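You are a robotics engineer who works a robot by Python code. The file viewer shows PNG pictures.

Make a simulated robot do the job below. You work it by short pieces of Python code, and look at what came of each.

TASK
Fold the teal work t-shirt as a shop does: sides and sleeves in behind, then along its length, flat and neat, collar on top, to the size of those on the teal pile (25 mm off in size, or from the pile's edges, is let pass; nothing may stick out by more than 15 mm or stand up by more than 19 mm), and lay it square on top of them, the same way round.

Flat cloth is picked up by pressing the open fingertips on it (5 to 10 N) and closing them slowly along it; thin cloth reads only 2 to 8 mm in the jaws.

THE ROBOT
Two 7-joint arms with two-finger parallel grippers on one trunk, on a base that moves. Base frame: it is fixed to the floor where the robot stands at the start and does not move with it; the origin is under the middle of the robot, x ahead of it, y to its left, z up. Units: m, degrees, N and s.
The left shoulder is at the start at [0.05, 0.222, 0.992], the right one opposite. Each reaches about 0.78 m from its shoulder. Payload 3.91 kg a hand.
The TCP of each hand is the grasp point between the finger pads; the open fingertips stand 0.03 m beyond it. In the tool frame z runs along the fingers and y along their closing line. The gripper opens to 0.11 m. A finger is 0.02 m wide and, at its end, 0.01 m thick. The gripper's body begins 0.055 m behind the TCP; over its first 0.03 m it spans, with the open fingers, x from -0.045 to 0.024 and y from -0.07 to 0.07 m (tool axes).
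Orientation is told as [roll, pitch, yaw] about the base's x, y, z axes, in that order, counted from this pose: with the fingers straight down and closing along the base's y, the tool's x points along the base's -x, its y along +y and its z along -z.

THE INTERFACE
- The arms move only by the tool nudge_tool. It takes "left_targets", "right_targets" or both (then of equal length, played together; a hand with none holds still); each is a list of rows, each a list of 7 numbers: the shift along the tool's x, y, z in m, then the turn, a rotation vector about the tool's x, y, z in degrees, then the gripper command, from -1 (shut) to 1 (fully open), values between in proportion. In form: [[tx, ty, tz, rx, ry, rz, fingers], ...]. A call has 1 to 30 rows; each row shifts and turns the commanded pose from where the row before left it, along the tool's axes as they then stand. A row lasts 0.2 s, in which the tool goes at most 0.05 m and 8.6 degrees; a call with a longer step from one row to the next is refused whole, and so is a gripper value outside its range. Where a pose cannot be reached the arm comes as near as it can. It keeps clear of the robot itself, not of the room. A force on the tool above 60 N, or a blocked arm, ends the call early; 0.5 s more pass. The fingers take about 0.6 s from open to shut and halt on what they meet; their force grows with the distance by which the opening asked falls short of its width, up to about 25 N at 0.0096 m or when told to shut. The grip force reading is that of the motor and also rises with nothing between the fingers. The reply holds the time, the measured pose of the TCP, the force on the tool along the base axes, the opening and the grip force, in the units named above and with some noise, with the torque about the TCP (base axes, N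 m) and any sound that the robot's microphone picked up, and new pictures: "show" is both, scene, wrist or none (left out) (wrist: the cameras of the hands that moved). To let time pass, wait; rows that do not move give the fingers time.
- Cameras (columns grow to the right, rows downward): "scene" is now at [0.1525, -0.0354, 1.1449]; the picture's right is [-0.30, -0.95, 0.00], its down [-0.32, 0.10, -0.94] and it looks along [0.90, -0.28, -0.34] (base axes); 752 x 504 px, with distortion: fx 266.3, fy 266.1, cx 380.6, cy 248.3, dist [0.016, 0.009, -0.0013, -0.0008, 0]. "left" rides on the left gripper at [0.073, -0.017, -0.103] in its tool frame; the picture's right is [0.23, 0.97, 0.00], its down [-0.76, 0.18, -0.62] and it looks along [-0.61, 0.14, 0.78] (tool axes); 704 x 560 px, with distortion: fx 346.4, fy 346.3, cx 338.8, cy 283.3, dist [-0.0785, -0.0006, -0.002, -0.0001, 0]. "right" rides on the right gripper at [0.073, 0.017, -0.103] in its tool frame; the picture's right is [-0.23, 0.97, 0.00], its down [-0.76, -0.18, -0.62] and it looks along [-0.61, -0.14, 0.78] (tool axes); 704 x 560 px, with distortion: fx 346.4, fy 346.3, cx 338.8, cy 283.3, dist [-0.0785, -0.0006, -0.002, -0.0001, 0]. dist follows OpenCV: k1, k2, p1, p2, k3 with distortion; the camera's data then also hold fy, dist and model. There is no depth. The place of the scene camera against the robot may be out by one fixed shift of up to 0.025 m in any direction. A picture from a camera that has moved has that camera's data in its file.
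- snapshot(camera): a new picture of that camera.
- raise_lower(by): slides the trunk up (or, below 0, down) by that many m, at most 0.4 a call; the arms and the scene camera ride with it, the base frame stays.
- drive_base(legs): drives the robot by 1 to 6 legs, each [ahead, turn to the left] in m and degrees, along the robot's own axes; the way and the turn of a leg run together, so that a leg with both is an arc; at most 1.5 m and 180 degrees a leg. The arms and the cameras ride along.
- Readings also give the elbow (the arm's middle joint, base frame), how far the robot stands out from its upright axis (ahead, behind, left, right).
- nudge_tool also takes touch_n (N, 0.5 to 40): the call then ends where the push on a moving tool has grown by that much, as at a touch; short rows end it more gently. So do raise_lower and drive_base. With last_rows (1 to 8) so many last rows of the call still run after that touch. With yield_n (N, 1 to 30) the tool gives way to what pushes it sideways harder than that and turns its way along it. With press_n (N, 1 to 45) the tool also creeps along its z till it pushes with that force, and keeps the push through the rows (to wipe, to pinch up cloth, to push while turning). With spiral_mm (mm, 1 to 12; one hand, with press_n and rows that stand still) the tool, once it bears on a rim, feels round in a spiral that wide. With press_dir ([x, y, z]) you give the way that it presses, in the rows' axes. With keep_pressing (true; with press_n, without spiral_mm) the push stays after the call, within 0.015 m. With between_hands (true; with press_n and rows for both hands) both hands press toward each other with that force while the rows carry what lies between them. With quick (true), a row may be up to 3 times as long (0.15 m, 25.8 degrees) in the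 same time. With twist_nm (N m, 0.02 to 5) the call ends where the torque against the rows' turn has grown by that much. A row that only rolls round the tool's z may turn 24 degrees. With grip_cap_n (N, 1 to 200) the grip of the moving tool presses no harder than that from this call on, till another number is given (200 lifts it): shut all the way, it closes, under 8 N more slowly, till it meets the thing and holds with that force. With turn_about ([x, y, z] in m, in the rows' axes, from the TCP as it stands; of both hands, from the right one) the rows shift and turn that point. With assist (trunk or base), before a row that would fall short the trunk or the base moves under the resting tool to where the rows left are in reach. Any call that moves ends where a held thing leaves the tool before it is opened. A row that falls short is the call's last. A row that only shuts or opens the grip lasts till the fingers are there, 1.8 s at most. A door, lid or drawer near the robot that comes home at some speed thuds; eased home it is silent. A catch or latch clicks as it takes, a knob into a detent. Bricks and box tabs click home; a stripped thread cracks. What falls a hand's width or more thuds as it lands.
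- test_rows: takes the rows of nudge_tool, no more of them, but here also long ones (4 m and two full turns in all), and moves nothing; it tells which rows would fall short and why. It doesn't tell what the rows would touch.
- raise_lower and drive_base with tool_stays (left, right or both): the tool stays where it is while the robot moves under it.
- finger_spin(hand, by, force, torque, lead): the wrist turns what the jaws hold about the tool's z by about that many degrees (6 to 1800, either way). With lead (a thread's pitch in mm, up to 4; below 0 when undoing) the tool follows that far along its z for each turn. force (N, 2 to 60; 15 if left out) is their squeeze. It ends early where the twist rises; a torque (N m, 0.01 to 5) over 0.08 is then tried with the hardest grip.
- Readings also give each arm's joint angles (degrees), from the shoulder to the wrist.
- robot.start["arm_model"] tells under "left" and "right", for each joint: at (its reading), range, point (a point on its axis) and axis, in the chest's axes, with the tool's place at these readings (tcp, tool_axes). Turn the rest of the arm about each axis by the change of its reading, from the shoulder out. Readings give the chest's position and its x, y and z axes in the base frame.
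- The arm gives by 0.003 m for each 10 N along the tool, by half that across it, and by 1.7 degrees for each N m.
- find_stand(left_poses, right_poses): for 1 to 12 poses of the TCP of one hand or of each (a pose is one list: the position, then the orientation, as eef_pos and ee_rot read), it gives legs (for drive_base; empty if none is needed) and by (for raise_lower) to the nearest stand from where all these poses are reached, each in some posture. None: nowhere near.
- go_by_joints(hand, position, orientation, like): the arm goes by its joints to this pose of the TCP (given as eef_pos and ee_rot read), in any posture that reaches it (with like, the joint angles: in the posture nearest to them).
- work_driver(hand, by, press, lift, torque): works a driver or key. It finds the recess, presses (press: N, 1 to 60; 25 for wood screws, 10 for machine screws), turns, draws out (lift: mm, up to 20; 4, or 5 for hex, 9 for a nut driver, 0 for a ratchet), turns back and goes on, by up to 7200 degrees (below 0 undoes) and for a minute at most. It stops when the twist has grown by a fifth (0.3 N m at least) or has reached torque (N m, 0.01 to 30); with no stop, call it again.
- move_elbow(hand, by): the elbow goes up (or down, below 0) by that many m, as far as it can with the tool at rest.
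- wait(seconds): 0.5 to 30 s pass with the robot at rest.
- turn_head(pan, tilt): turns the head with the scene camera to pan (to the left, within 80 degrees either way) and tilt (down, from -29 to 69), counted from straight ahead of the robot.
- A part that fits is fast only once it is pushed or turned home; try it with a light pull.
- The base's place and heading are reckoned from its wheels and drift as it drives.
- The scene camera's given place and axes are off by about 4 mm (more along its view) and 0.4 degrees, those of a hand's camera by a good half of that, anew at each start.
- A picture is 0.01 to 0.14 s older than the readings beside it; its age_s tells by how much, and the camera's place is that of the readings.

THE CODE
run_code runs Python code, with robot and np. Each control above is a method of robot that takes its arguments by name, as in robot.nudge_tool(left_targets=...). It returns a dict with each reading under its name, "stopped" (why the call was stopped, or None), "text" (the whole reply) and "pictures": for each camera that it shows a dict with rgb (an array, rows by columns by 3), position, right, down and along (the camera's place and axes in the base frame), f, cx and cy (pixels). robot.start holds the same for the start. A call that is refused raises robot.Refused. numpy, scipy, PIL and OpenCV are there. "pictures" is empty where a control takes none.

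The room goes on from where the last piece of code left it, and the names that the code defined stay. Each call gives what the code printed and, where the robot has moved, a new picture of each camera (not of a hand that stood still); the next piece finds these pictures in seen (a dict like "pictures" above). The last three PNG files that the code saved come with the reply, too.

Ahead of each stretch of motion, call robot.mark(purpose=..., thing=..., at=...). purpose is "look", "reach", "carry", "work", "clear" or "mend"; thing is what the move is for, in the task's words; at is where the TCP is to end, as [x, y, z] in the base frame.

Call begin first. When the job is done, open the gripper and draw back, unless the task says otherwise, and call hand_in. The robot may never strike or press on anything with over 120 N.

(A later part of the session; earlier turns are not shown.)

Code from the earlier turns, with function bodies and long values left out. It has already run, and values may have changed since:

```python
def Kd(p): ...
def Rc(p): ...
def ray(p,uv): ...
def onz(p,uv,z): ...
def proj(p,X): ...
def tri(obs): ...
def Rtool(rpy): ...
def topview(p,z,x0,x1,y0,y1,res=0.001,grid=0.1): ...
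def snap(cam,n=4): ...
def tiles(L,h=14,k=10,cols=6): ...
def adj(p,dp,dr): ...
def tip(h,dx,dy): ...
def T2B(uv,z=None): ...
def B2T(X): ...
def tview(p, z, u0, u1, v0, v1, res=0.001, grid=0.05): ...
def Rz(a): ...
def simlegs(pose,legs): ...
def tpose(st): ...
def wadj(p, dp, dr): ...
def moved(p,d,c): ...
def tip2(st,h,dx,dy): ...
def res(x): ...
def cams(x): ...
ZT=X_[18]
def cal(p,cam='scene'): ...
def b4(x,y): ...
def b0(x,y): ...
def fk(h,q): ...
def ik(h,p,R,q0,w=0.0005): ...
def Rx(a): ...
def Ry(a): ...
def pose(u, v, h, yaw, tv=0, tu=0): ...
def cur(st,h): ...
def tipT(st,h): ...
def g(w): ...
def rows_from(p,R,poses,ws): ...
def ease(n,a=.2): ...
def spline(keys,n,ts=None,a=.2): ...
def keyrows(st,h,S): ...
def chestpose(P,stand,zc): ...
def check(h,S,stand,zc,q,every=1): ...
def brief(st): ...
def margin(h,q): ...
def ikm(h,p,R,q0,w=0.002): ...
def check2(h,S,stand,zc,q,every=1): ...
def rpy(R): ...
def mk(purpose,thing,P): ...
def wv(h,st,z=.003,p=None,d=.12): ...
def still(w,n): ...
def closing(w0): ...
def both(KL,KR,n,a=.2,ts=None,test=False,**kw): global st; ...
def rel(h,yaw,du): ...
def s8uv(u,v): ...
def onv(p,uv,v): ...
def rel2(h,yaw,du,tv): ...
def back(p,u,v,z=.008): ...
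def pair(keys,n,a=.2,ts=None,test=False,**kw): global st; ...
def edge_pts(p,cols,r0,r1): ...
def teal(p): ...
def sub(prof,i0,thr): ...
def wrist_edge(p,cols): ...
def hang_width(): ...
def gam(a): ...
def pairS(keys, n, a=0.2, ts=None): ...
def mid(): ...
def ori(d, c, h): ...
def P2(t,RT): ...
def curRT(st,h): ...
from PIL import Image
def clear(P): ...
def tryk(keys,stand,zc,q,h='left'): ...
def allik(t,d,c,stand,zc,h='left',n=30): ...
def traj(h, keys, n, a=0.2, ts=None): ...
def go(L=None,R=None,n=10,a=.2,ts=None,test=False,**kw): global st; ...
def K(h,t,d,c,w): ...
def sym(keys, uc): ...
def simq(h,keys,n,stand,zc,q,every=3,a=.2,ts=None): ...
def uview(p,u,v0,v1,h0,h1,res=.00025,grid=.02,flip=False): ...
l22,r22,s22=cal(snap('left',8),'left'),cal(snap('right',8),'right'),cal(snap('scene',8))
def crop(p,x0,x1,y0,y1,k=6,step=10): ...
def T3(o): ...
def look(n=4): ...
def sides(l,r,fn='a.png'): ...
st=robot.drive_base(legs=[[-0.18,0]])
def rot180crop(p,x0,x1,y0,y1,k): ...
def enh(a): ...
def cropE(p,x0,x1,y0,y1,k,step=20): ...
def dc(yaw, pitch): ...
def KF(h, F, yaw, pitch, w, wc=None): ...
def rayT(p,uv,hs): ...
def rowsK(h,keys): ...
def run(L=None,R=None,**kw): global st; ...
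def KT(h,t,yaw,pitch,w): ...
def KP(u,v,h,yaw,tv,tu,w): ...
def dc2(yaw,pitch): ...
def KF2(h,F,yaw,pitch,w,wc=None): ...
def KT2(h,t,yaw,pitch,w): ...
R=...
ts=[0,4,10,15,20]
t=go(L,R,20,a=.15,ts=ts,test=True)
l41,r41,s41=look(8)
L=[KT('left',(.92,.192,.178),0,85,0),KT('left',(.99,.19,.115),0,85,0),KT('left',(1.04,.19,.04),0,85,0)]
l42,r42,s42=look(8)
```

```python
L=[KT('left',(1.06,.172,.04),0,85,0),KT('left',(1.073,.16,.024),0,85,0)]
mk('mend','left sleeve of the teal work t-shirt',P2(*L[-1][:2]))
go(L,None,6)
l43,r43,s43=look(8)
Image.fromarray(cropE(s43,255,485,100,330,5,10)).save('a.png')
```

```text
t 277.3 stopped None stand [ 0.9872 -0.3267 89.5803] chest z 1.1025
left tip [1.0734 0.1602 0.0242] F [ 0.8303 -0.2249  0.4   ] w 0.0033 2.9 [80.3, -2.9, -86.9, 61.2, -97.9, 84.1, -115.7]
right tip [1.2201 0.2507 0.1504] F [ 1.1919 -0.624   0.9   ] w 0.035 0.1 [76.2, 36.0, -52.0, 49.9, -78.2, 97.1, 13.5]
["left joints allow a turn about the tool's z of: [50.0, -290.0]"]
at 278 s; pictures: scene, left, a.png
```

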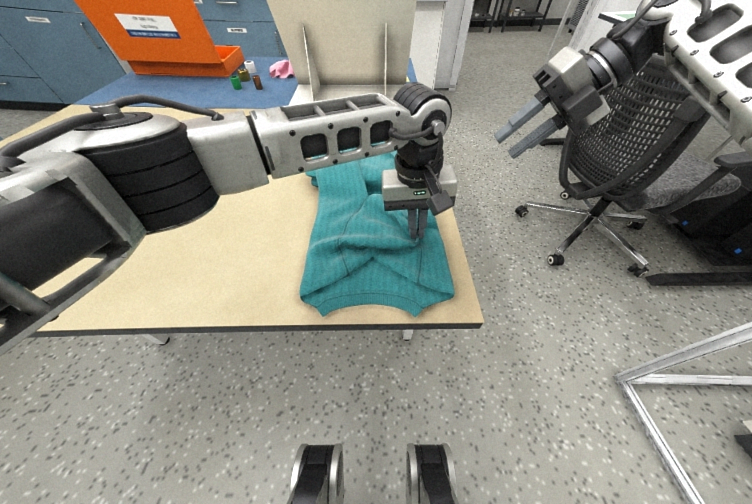

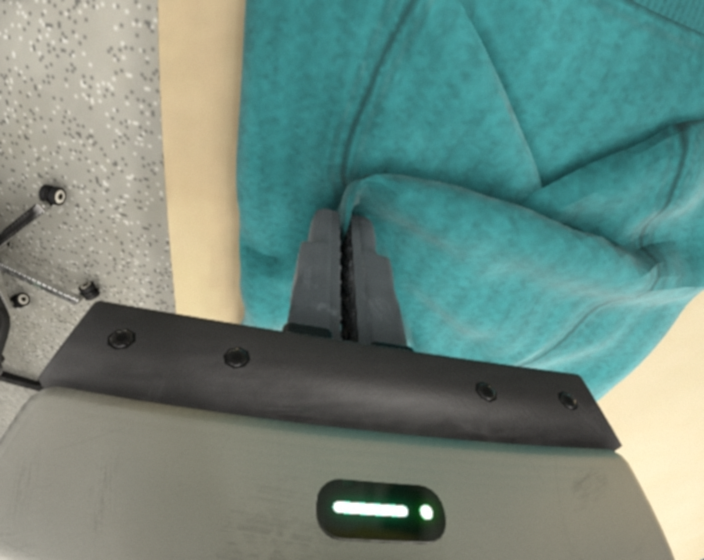

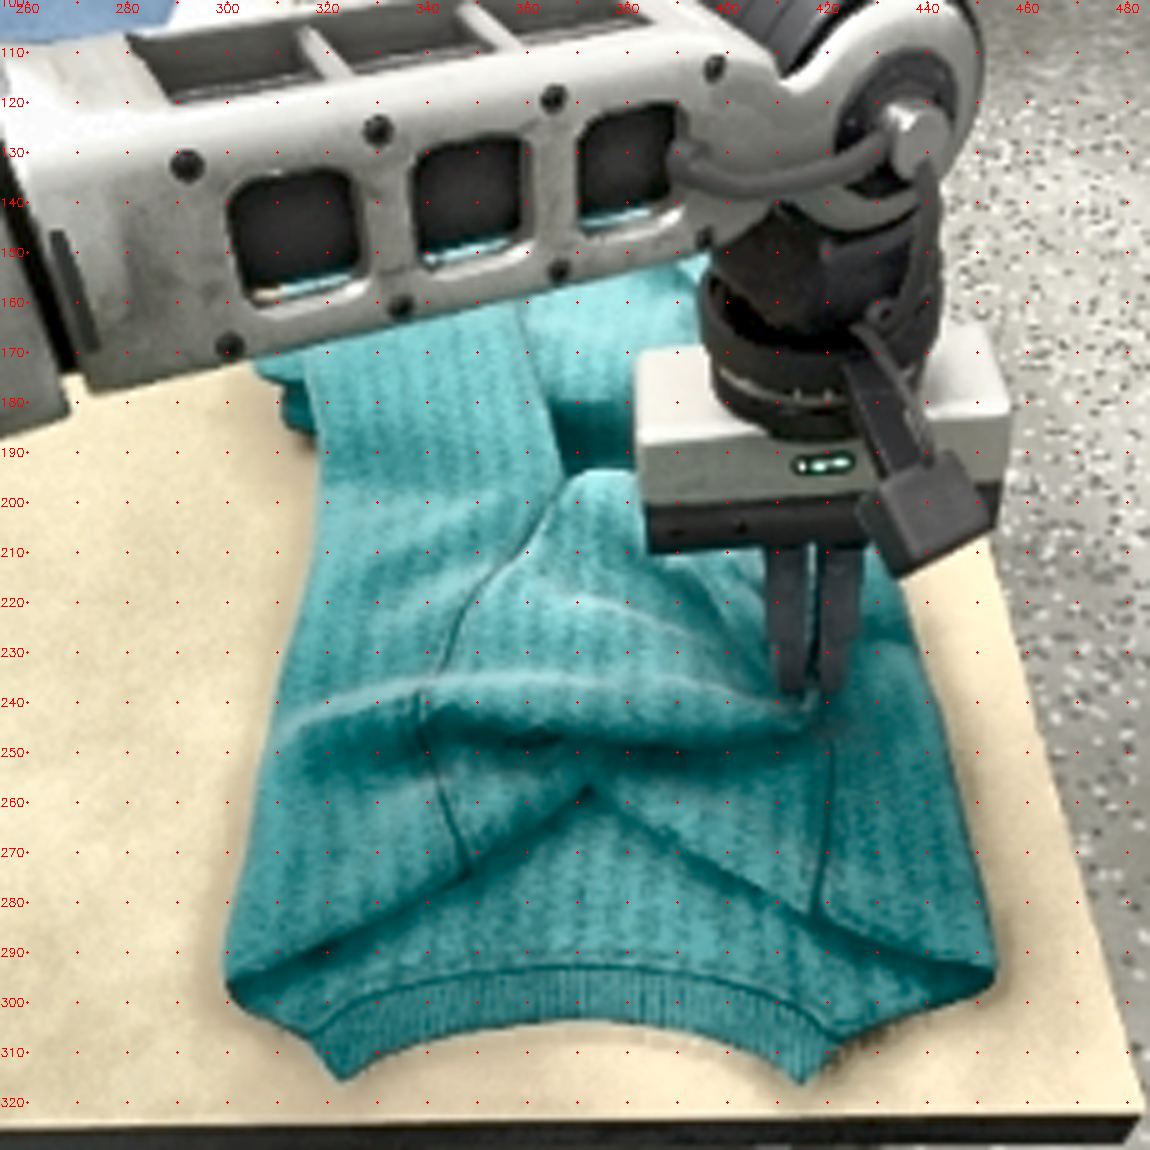

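```python
mk('mend','left sleeve of the teal work t-shirt',P2(*KT('left',(1.066,.188,.02),0,85,0)[:2]))
L=[KT('left',(1.066,.188,.02),0,85,0),KT('left',(1.066,.188,.02),0,85,.02),KT('left',(1.062,.186,.06),0,85,.03)]
go(L,None,8,a=.1,ts=[0,3,5,8])
L=[KP(.97,.16,.1,130,0,3,.07),KP(.90,.14,.1,180,0,3,.104)]
R=[KP(1.2,.2,.14,-50,0,-25,.07),KP(1.125,.14,.1,0,0,-8,.104)]
t=go(L,R,16,ts=[0,1,2],test=True); print(t)
if 'every row' in t:
    mk('mend','side folds of the teal work t-shirt',P2(*L[-1][:2]))
    go(L,R,16,ts=[0,1,2])
    l44,r44,s44=look(8)
    Image.fromarray(cropE(s44,255,485,100,330,5,10)).save('a.png')
    Image.fromarray(np.hstack([enh(gam(tview(l44,ZT+.01,.8,1.0,-.02,.4,.0004))),enh(gam(tview(r44,ZT+.01,.99,1.19,-.02,.4,.0004)))])).save('b.png')
```

```text
t 279.9 stopped None stand [ 0.9872 -0.3267 89.5803] chest z 1.1025
left tip [1.0615 0.1861 0.0599] F [ 0.1634 -0.1527 -0.3   ] w 0.0301 0.0 [84.1, -3.2, -84.8, 56.1, -95.5, 86.9, -120.7]
right tip [1.2201 0.2507 0.1504] F [ 1.1919 -0.624   0.9   ] w 0.035 0.2 [76.2, 36.0, -52.0, 49.9, -78.2, 97.1, 13.5]
["left joints allow a turn about the tool's z of: [50.0, -290.0]"]
left_targets max step 0.017 7.5
right_targets max step 0.019 7.9
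every row is in reach
t 283.4 stopped None stand [ 0.9872 -0.3267 89.5803] chest z 1.1025
left tip [0.9004 0.1394 0.1002] F [ 1.4972 -0.2972  0.6   ] w 0.1043 0.1 [85.1, 29.2, -80.5, 93.4, -92.4, 94.6, -26.0]
right tip [1.1255 0.1405 0.0994] F [-1.0097 -1.0152  0.9   ] w 0.103 0.0 [74.1, 36.0, -65.6, 96.3, -97.2, 99.6, -33.3]
["left joints allow a turn about the tool's z of: [140.0, -200.0]", "right joints allow a turn about the tool's z of: [210.0, -140.0]"]
at 283 s; pictures: scene, right, left, a.png, b.png
```

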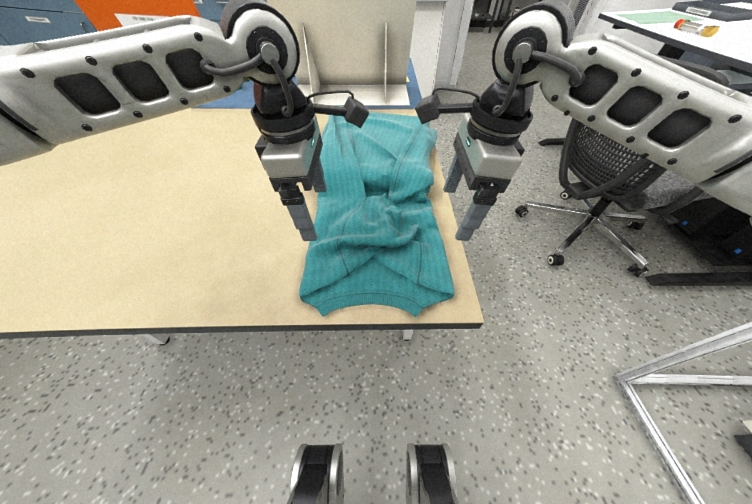

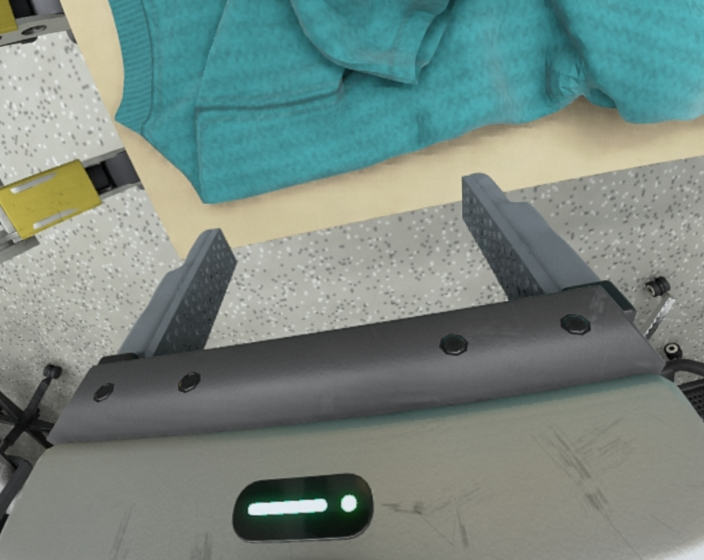

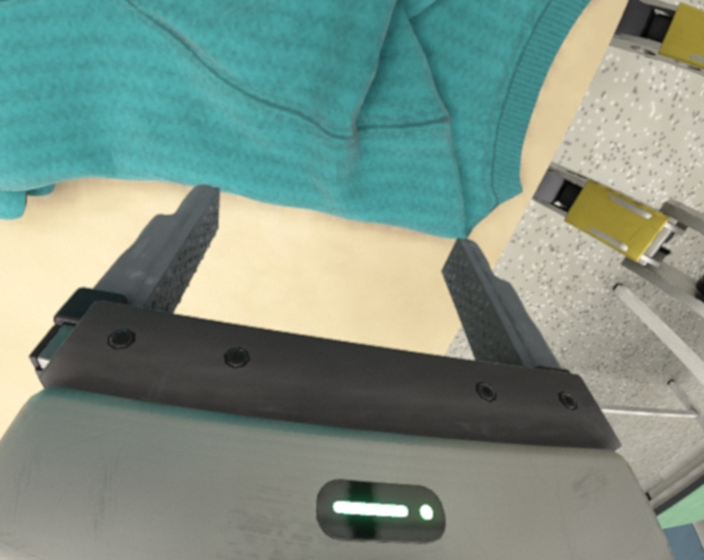

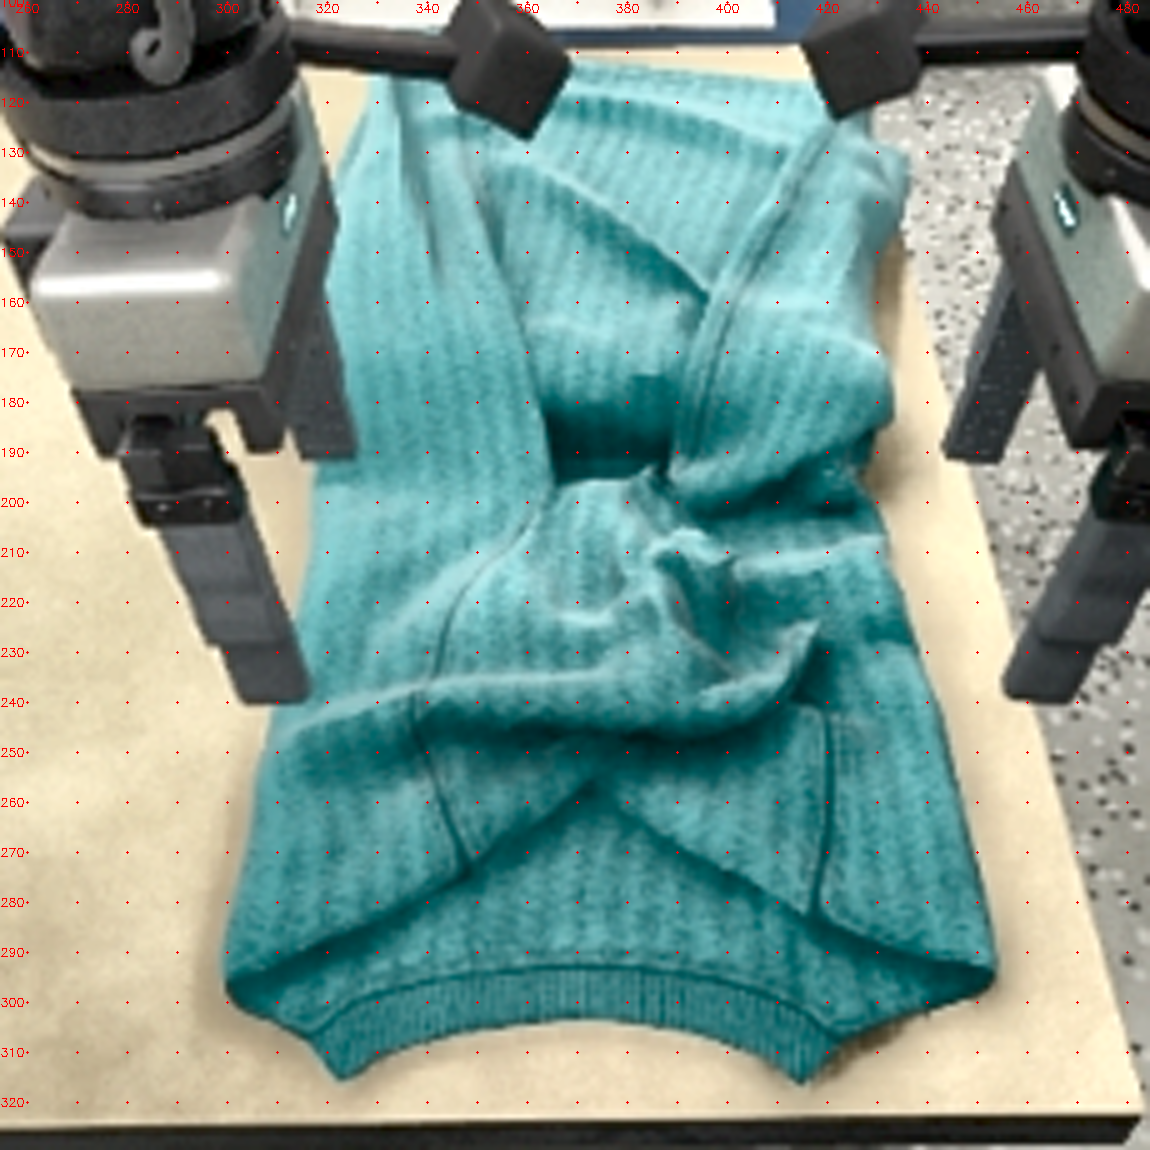

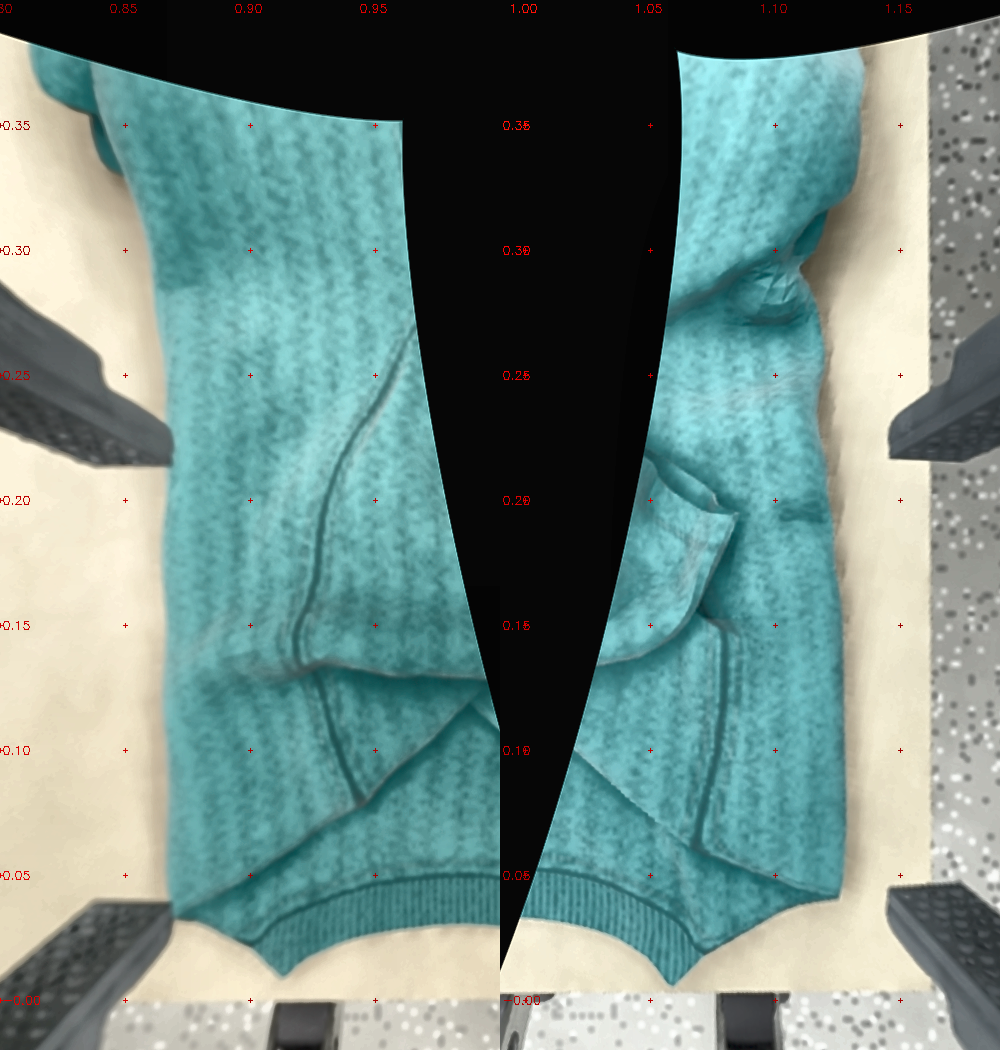

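```python
L=[KP(.906,.142,.04,182,0,10,.095),KP(.9085,.1425,.014,183.5,0,12,.092),KP(.9085,.1425,.006,183.5,0,12,.092)]
R=[KP(1.112,.14,.04,0,0,-11,.103),KP(1.108,.14,.014,0,0,-12,.103),KP(1.108,.14,.0052,0,0,-12,.103)]
mk('mend','left side fold of the teal work t-shirt',P2(*KP(.8755,.139,.006,175,0,12,.1)[:2]))
go(L,R,9,a=.15,ts=[0,4,7,9.5])
if st['stopped'] is None and max(st['left_force'][2],st['right_force'][2])<16:
    run([KP(.9085-.033*s,.1425-.004*s,.006,183.5-9*s,0,12,.092+.014*s) for s in (.08,.22,.4,.58,.75,.9,1)])
l45,r45,s45=look(8)
Image.fromarray(cropE(s45,255,485,100,330,5,10)).save('a.png')
```

```text
t 285.7 stopped None stand [ 0.9872 -0.3267 89.5803] chest z 1.1026
left tip [0.9083 0.1429 0.0075] F [ 0.9777 -1.7703  5.2   ] w 0.0922 0.0 [73.1, 32.5, -81.9, 92.4, -98.4, 79.0, -27.7]
right tip [1.107  0.1398 0.0075] F [-2.7614  0.2543  3.1   ] w 0.103 0.1 [63.7, 35.8, -68.9, 94.2, -103.5, 86.5, -36.6]
["left joints allow a turn about the tool's z of: [140.0, -200.0]", "right joints allow a turn about the tool's z of: [220.0, -130.0]"]
t 287.6 stopped None stand [ 0.9872 -0.3267 89.5803] chest z 1.1026
left tip [0.8774 0.1384 0.0077] F [3.3961 0.6216 6.6   ] w 0.1049 0.1 [72.6, 37.8, -81.5, 94.8, -96.6, 78.8, -39.8]
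right tip [1.1066 0.1397 0.0074] F [-4.0149 -0.1047  3.    ] w 0.103 0.0 [63.6, 35.7, -68.8, 94.2, -103.5, 86.4, -36.5]
["left joints allow a turn about the tool's z of: [130.0, -210.0]"]
at 289 s; pictures: scene, right, left, a.png
```

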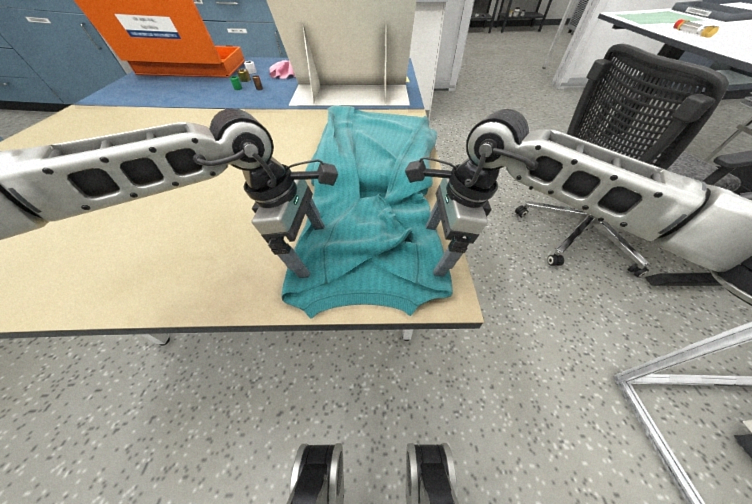

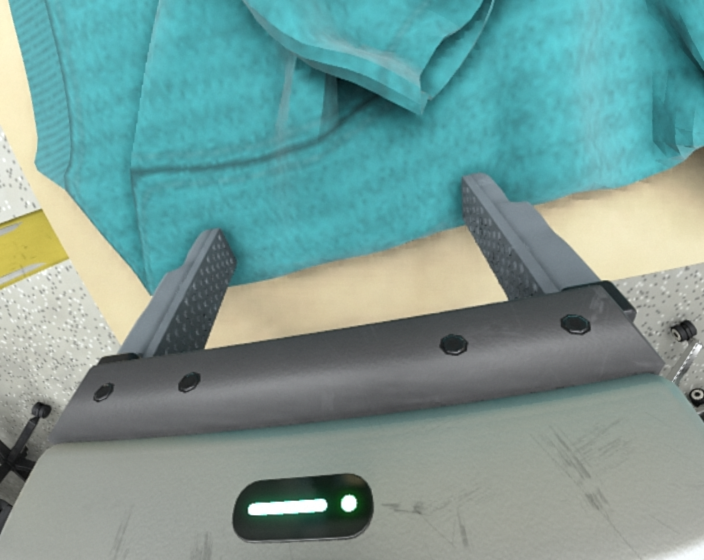

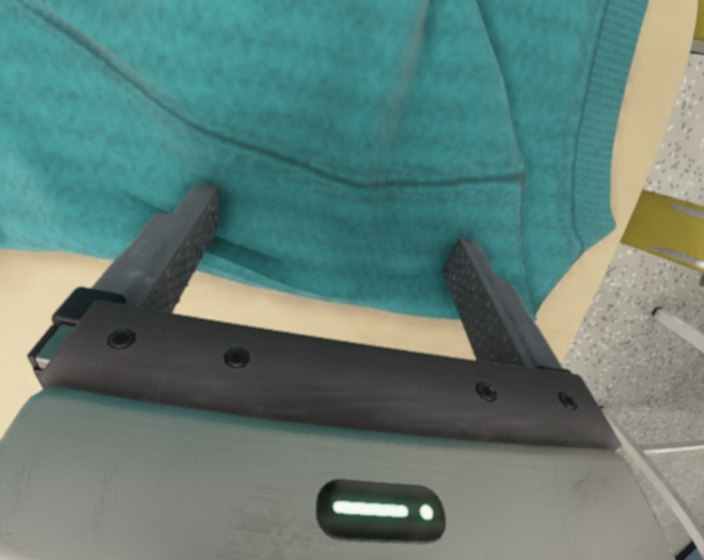

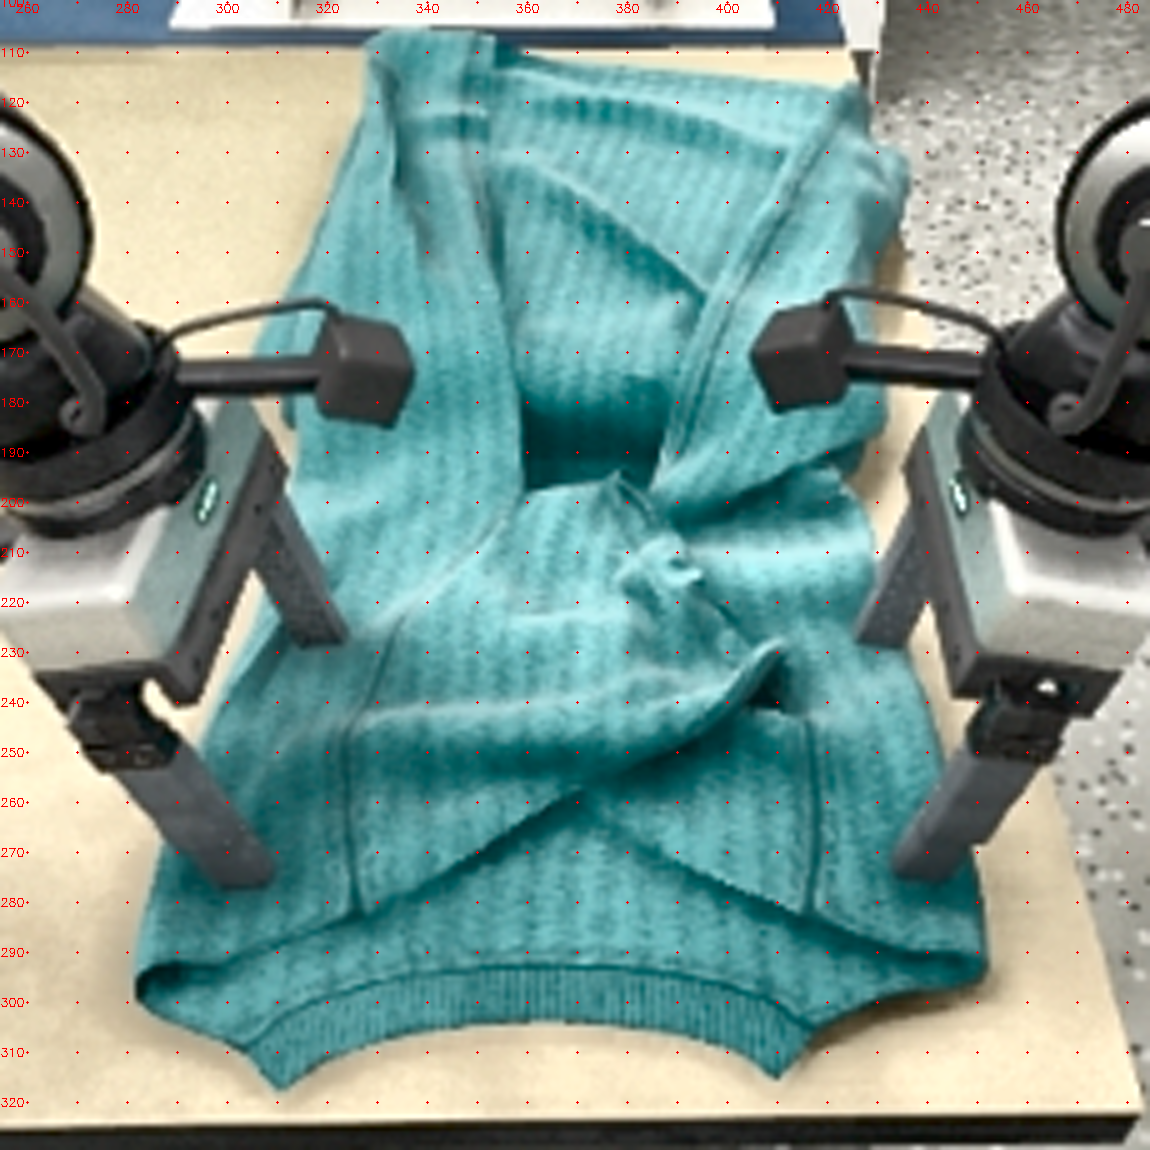

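```python
Image.fromarray(np.hstack([enh(gam(tview(s45,ZT+.008,.78,1.2,-.03,.36,.0006))),enh(gam(tview(s45,ZT+.05,.78,1.2,.3,.69,.0006)))])).save('a.png')
Image.fromarray(np.hstack([enh(gam(tview(l45,ZT+.008,.8,1.0,-.02,.32,.0004))),enh(gam(tview(r45,ZT+.008,.99,1.19,-.02,.32,.0004)))])).save('b.png')
```

```text
Traceback (most recent call last):
  File "code104", line 1, in <module>
    Image.fromarray(np.hstack([enh(gam(tview(s45,ZT+.008,.78,1.2,-.03,.36,.0006))),enh(gam(tview(s45,ZT+.05,.78,1.2,.3,.69,.0006)))])).save('a.png')
                    ~~~~~~~~~^^^^^^^^^^^^^^^^^^^^^^^^^^^^^^^^^^^^^^^^^^^^^^^^^^^^^^^^^^^^^^^^^^^^^^^^^^^^^^^^^^^^^^^^^^^^^^^^^^^^^^^^
ValueError: all the input array dimensions except for the concatenation axis must match exactly, but along dimension 0, the array at index 0 has size 651 and the array at index 1 has size 650
at 289 s; pictures: none, as the robot has not moved
```

```python
def hs(L):
    n=min(a.shape[0] for a in L); return np.hstack([a[:n] for a in L])
Image.fromarray(hs([enh(gam(tview(s45,ZT+.008,.78,1.2,-.03,.36,.0006))),enh(gam(tview(s45,ZT+.05,.78,1.2,.3,.69,.0006)))])).save('a.png')
Image.fromarray(hs([enh(gam(tview(l45,ZT+.008,.8,1.0,-.02,.32,.0004))),enh(gam(tview(r45,ZT+.008,.99,1.19,-.02,.32,.0004)))])).save('b.png')
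```

```text
at 289 s; pictures: a.png, b.png
```

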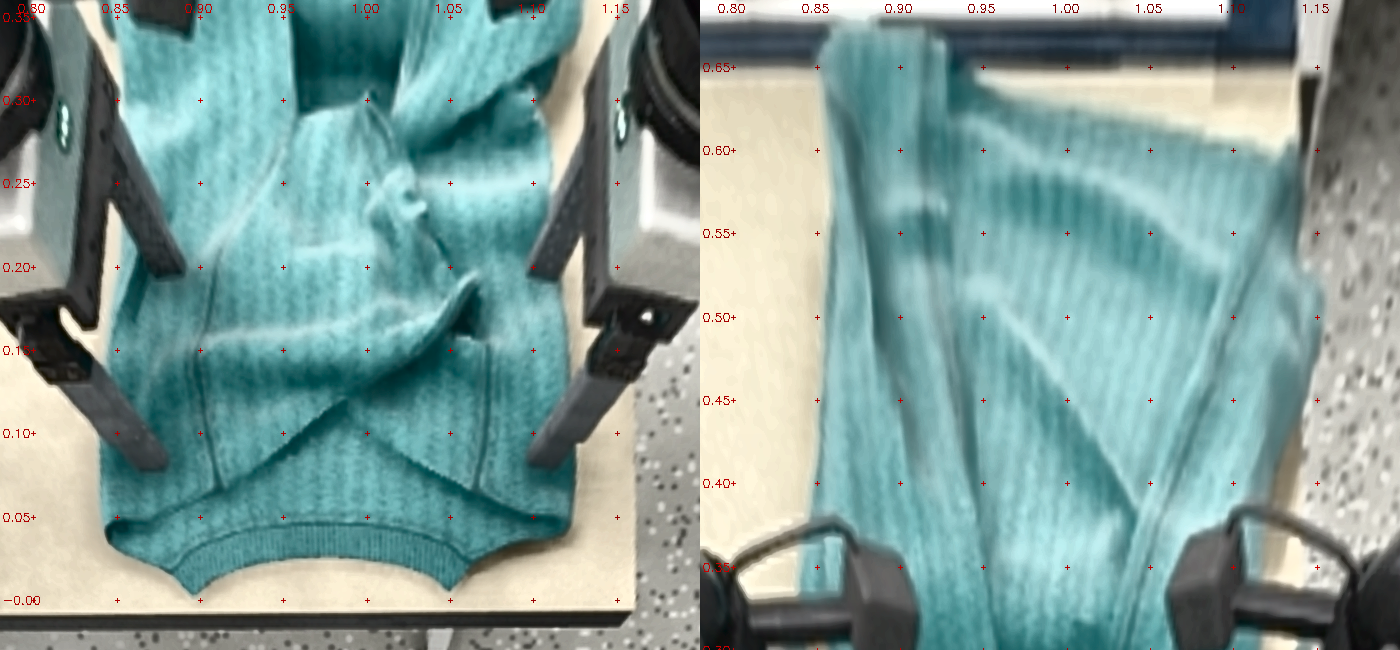

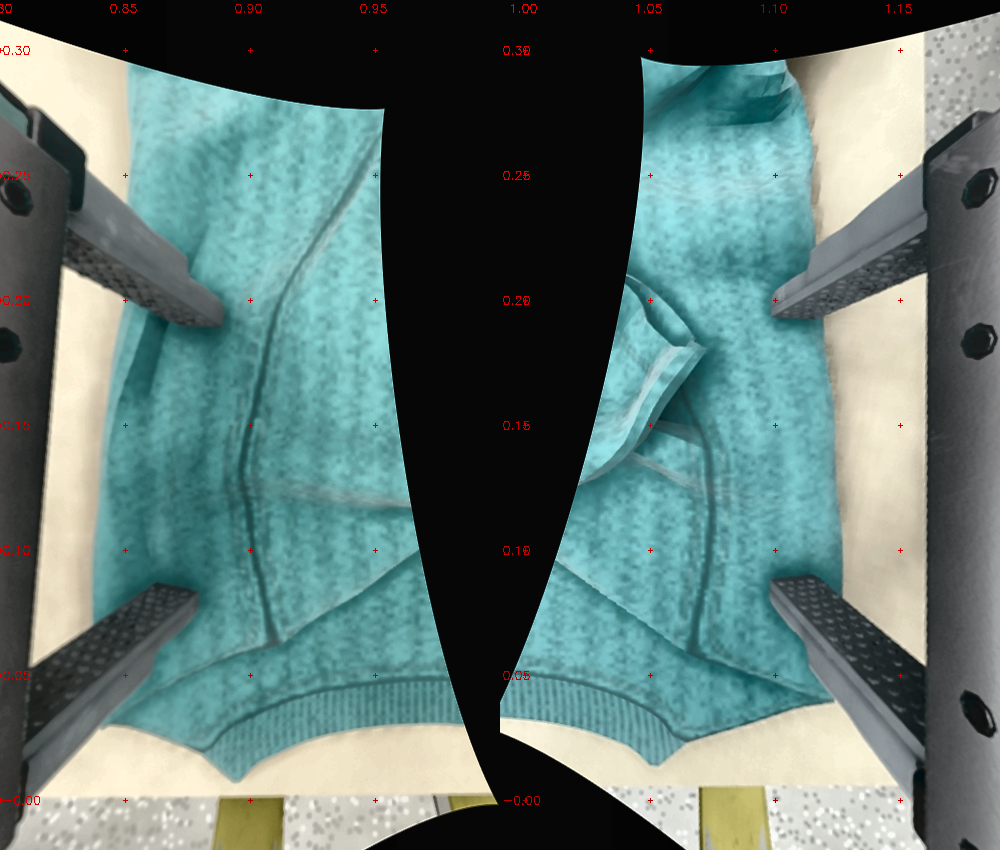

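```python
L=[KP(.877,.142,.05,180,3,12,.1),KP(.88,.24,.12,225,22,8,.06),KP(.885,.34,.14,270,42,4,.04)]
R=[KP(1.108,.143,.05,-5,3,-12,.1),KP(1.11,.24,.12,-45,22,-8,.06),KP(1.11,.34,.14,-90,42,-4,.04)]
ts=[0,2.5,10,18]
t=go(L,R,19,a=.12,ts=ts,test=True); print(t)
if 'every row' in t:
    mk('mend','hem flaps of the teal work t-shirt',P2(*KP(1.11,.525,.14,-90,42,-4,.04)[:2]))
    go(L,R,19,a=.12,ts=ts)
    s46=cal(snap('scene',8))
    st=robot.drive_base(legs=[[0.185,0]]); brief(st)
    l47,r47,s47=look(8)
    Image.fromarray(cropE(s46,255,485,100,330,5,10)).save('a.png')
    Image.fromarray(hs([enh(gam(tview(l47,ZT+.05,.8,1.05,.35,.72,.0004))),enh(gam(tview(r47,ZT+.05,.95,1.2,.35,.72,.0004)))])).save('b.png')
    Image.fromarray(enh(gam(tview(s47,ZT+.012,.78,1.2,-.02,.42,.0005)))).save('c.png')
```

```text
left_targets max step 0.018 6.4
right_targets max step 0.018 6.2
every row is in reach
t 293.2 stopped None stand [ 0.9872 -0.3267 89.5803] chest z 1.1025
left tip [0.8844 0.3401 0.1357] F [ 0.2545 -0.9722 -0.3   ] w 0.0411 0.0 [78.5, 25.1, -72.6, 78.7, -133.1, 70.3, 52.0]
right tip [1.1096 0.3401 0.1389] F [-0.3132 -2.89    1.6   ] w 0.0409 0.1 [70.8, 23.6, -59.5, 79.2, -139.3, 74.8, 44.8]
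["left joints allow a turn about the tool's z of: [240.0, -140.0]", "right joints allow a turn about the tool's z of: [140.0, -240.0]"]
t 295.0 stopped None stand [ 0.993  -0.1369 89.3803] chest z 1.1025
left tip [0.8889 0.5301 0.1358] F [ 0.6831 -2.4132 -0.4   ] w 0.0411 0.0 [78.5, 25.1, -72.7, 78.8, -133.1, 70.4, 51.9]
right tip [1.1138 0.5294 0.1387] F [ 1.0741 -0.8811  0.4   ] w 0.0409 0.1 [70.8, 23.6, -59.5, 79.3, -139.3, 74.8, 44.7]
at 295 s; pictures: scene, right, left, a.png, b.png, c.png
```

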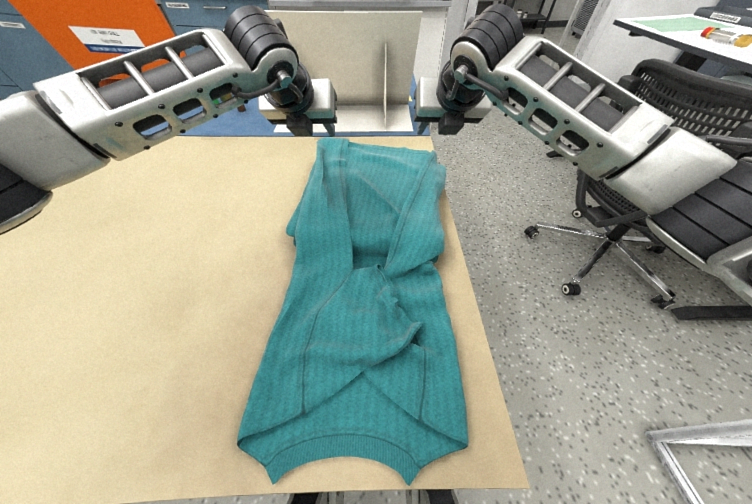

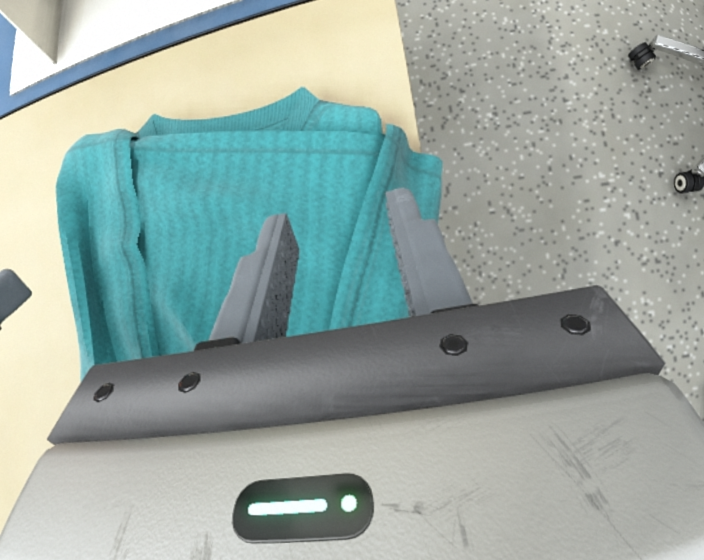

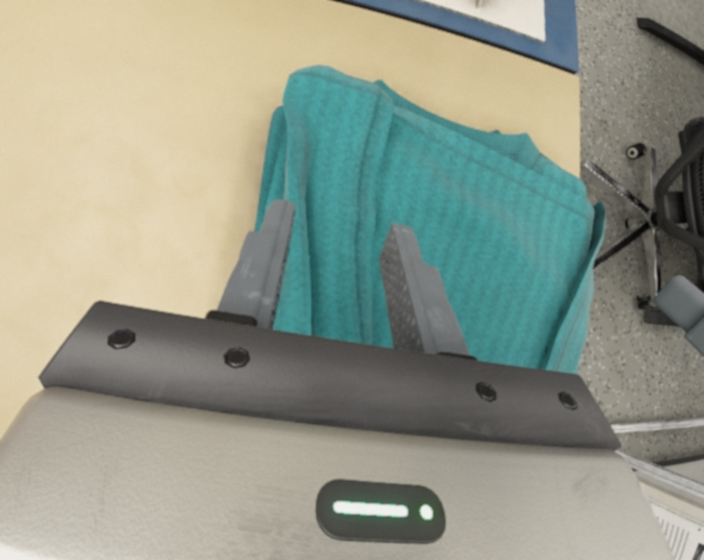

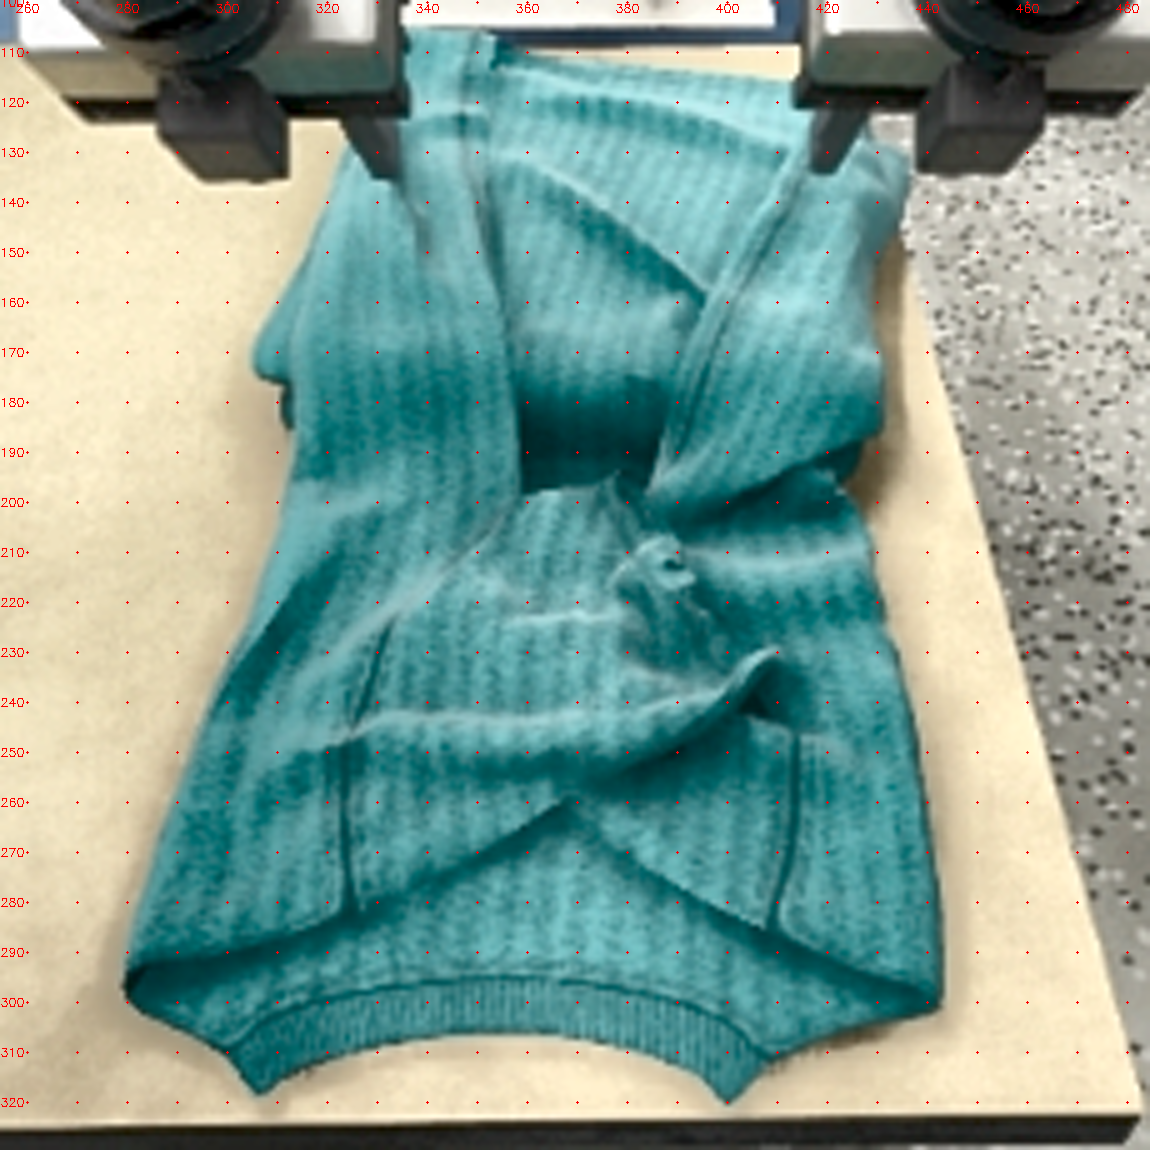

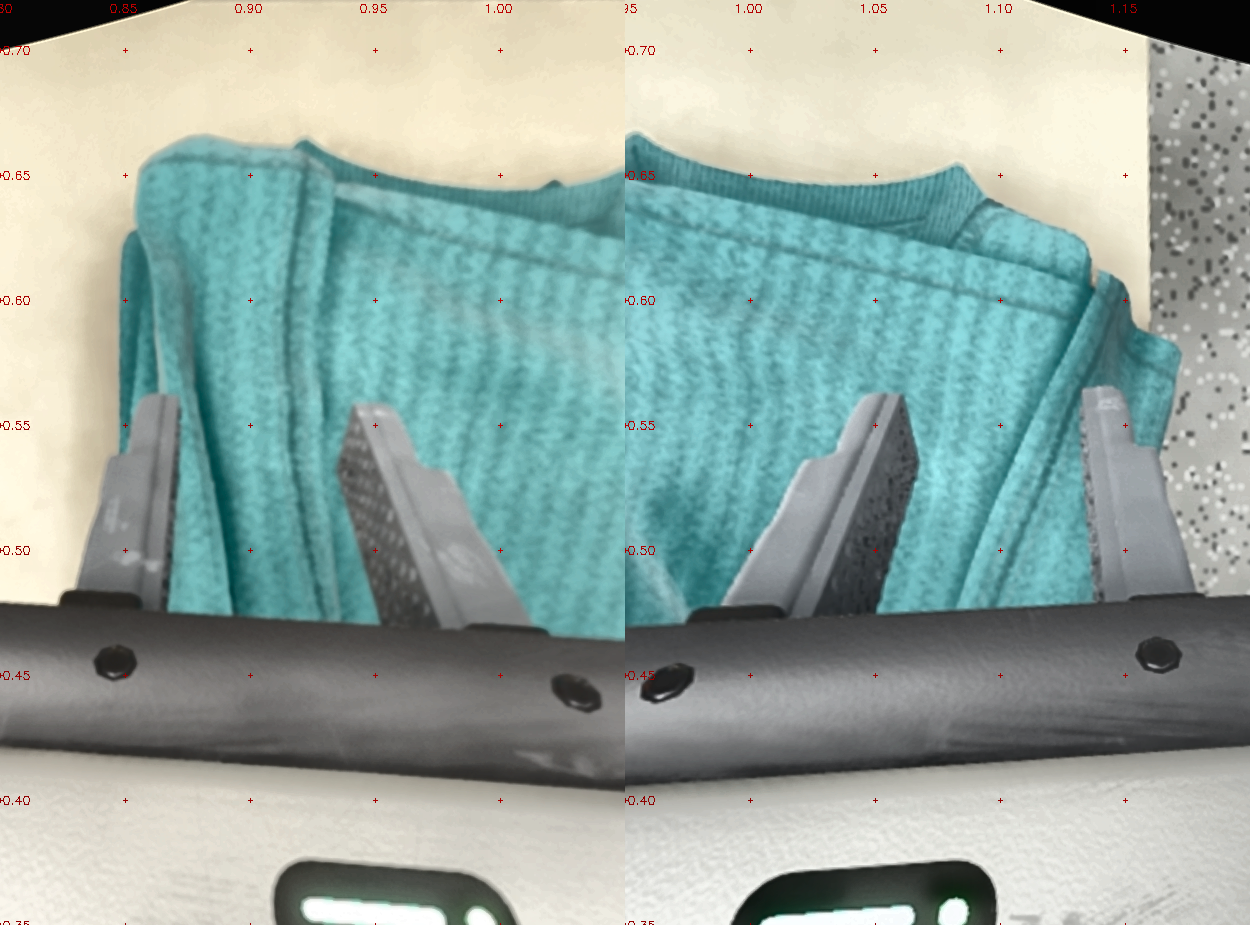

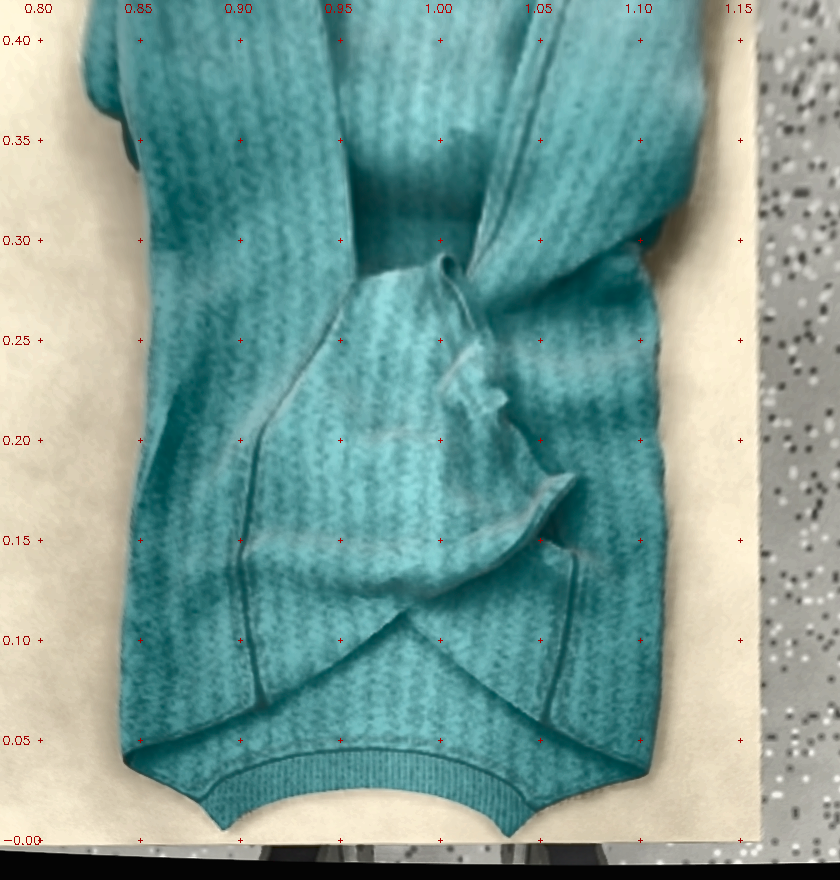

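```python
Image.fromarray(hs([cropE(l47,240,620,50,260,2.6,20),cropE(r47,40,460,70,280,2.6,20)])).save('a.png')
Image.fromarray(hs([cropE(s47,275,465,125,285,4,10),cropE(s22,275,465,125,285,4,10)])).save('b.png')
```

```text
at 295 s; pictures: b.png
```

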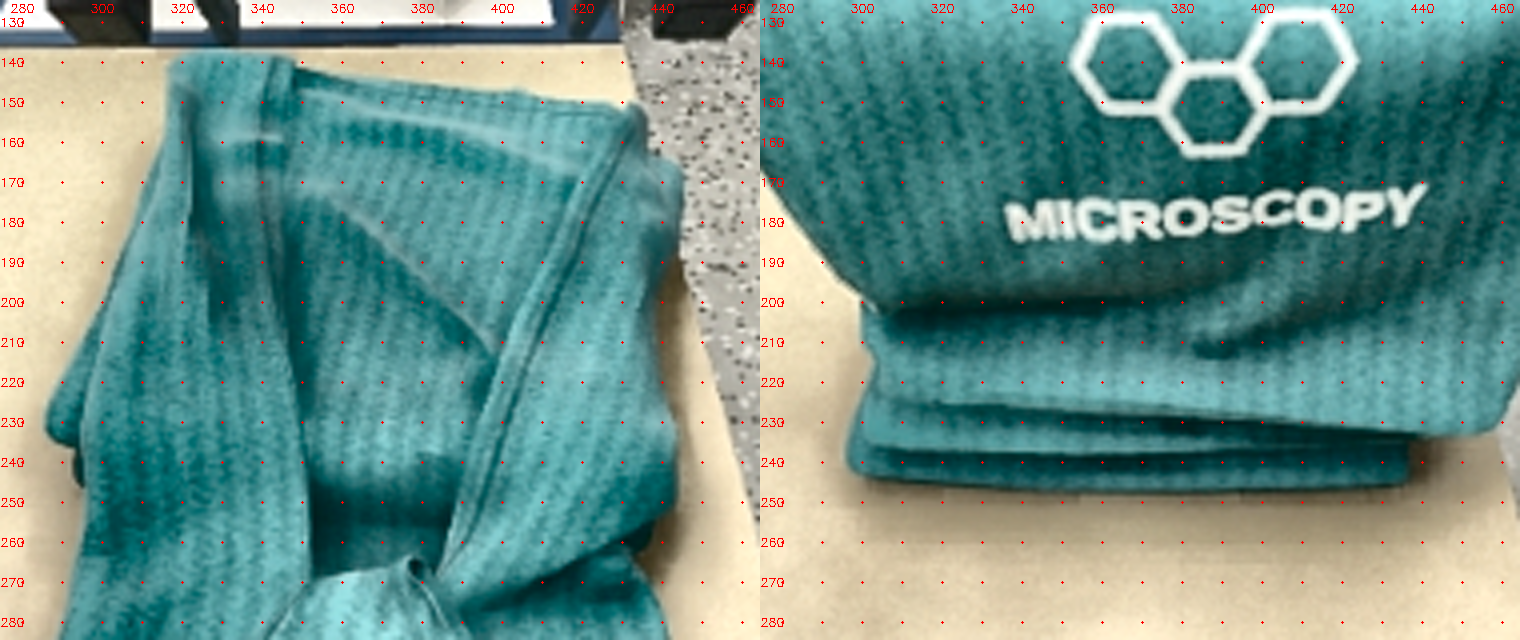

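```python
Image.fromarray(np.vstack([cropE(l47,240,620,50,260,3,20)[:,:1140],cropE(r47,60,440,70,230,3,20)[:,:1140]])).save('d.png')
```

```text
at 295 s; pictures: d.png
```

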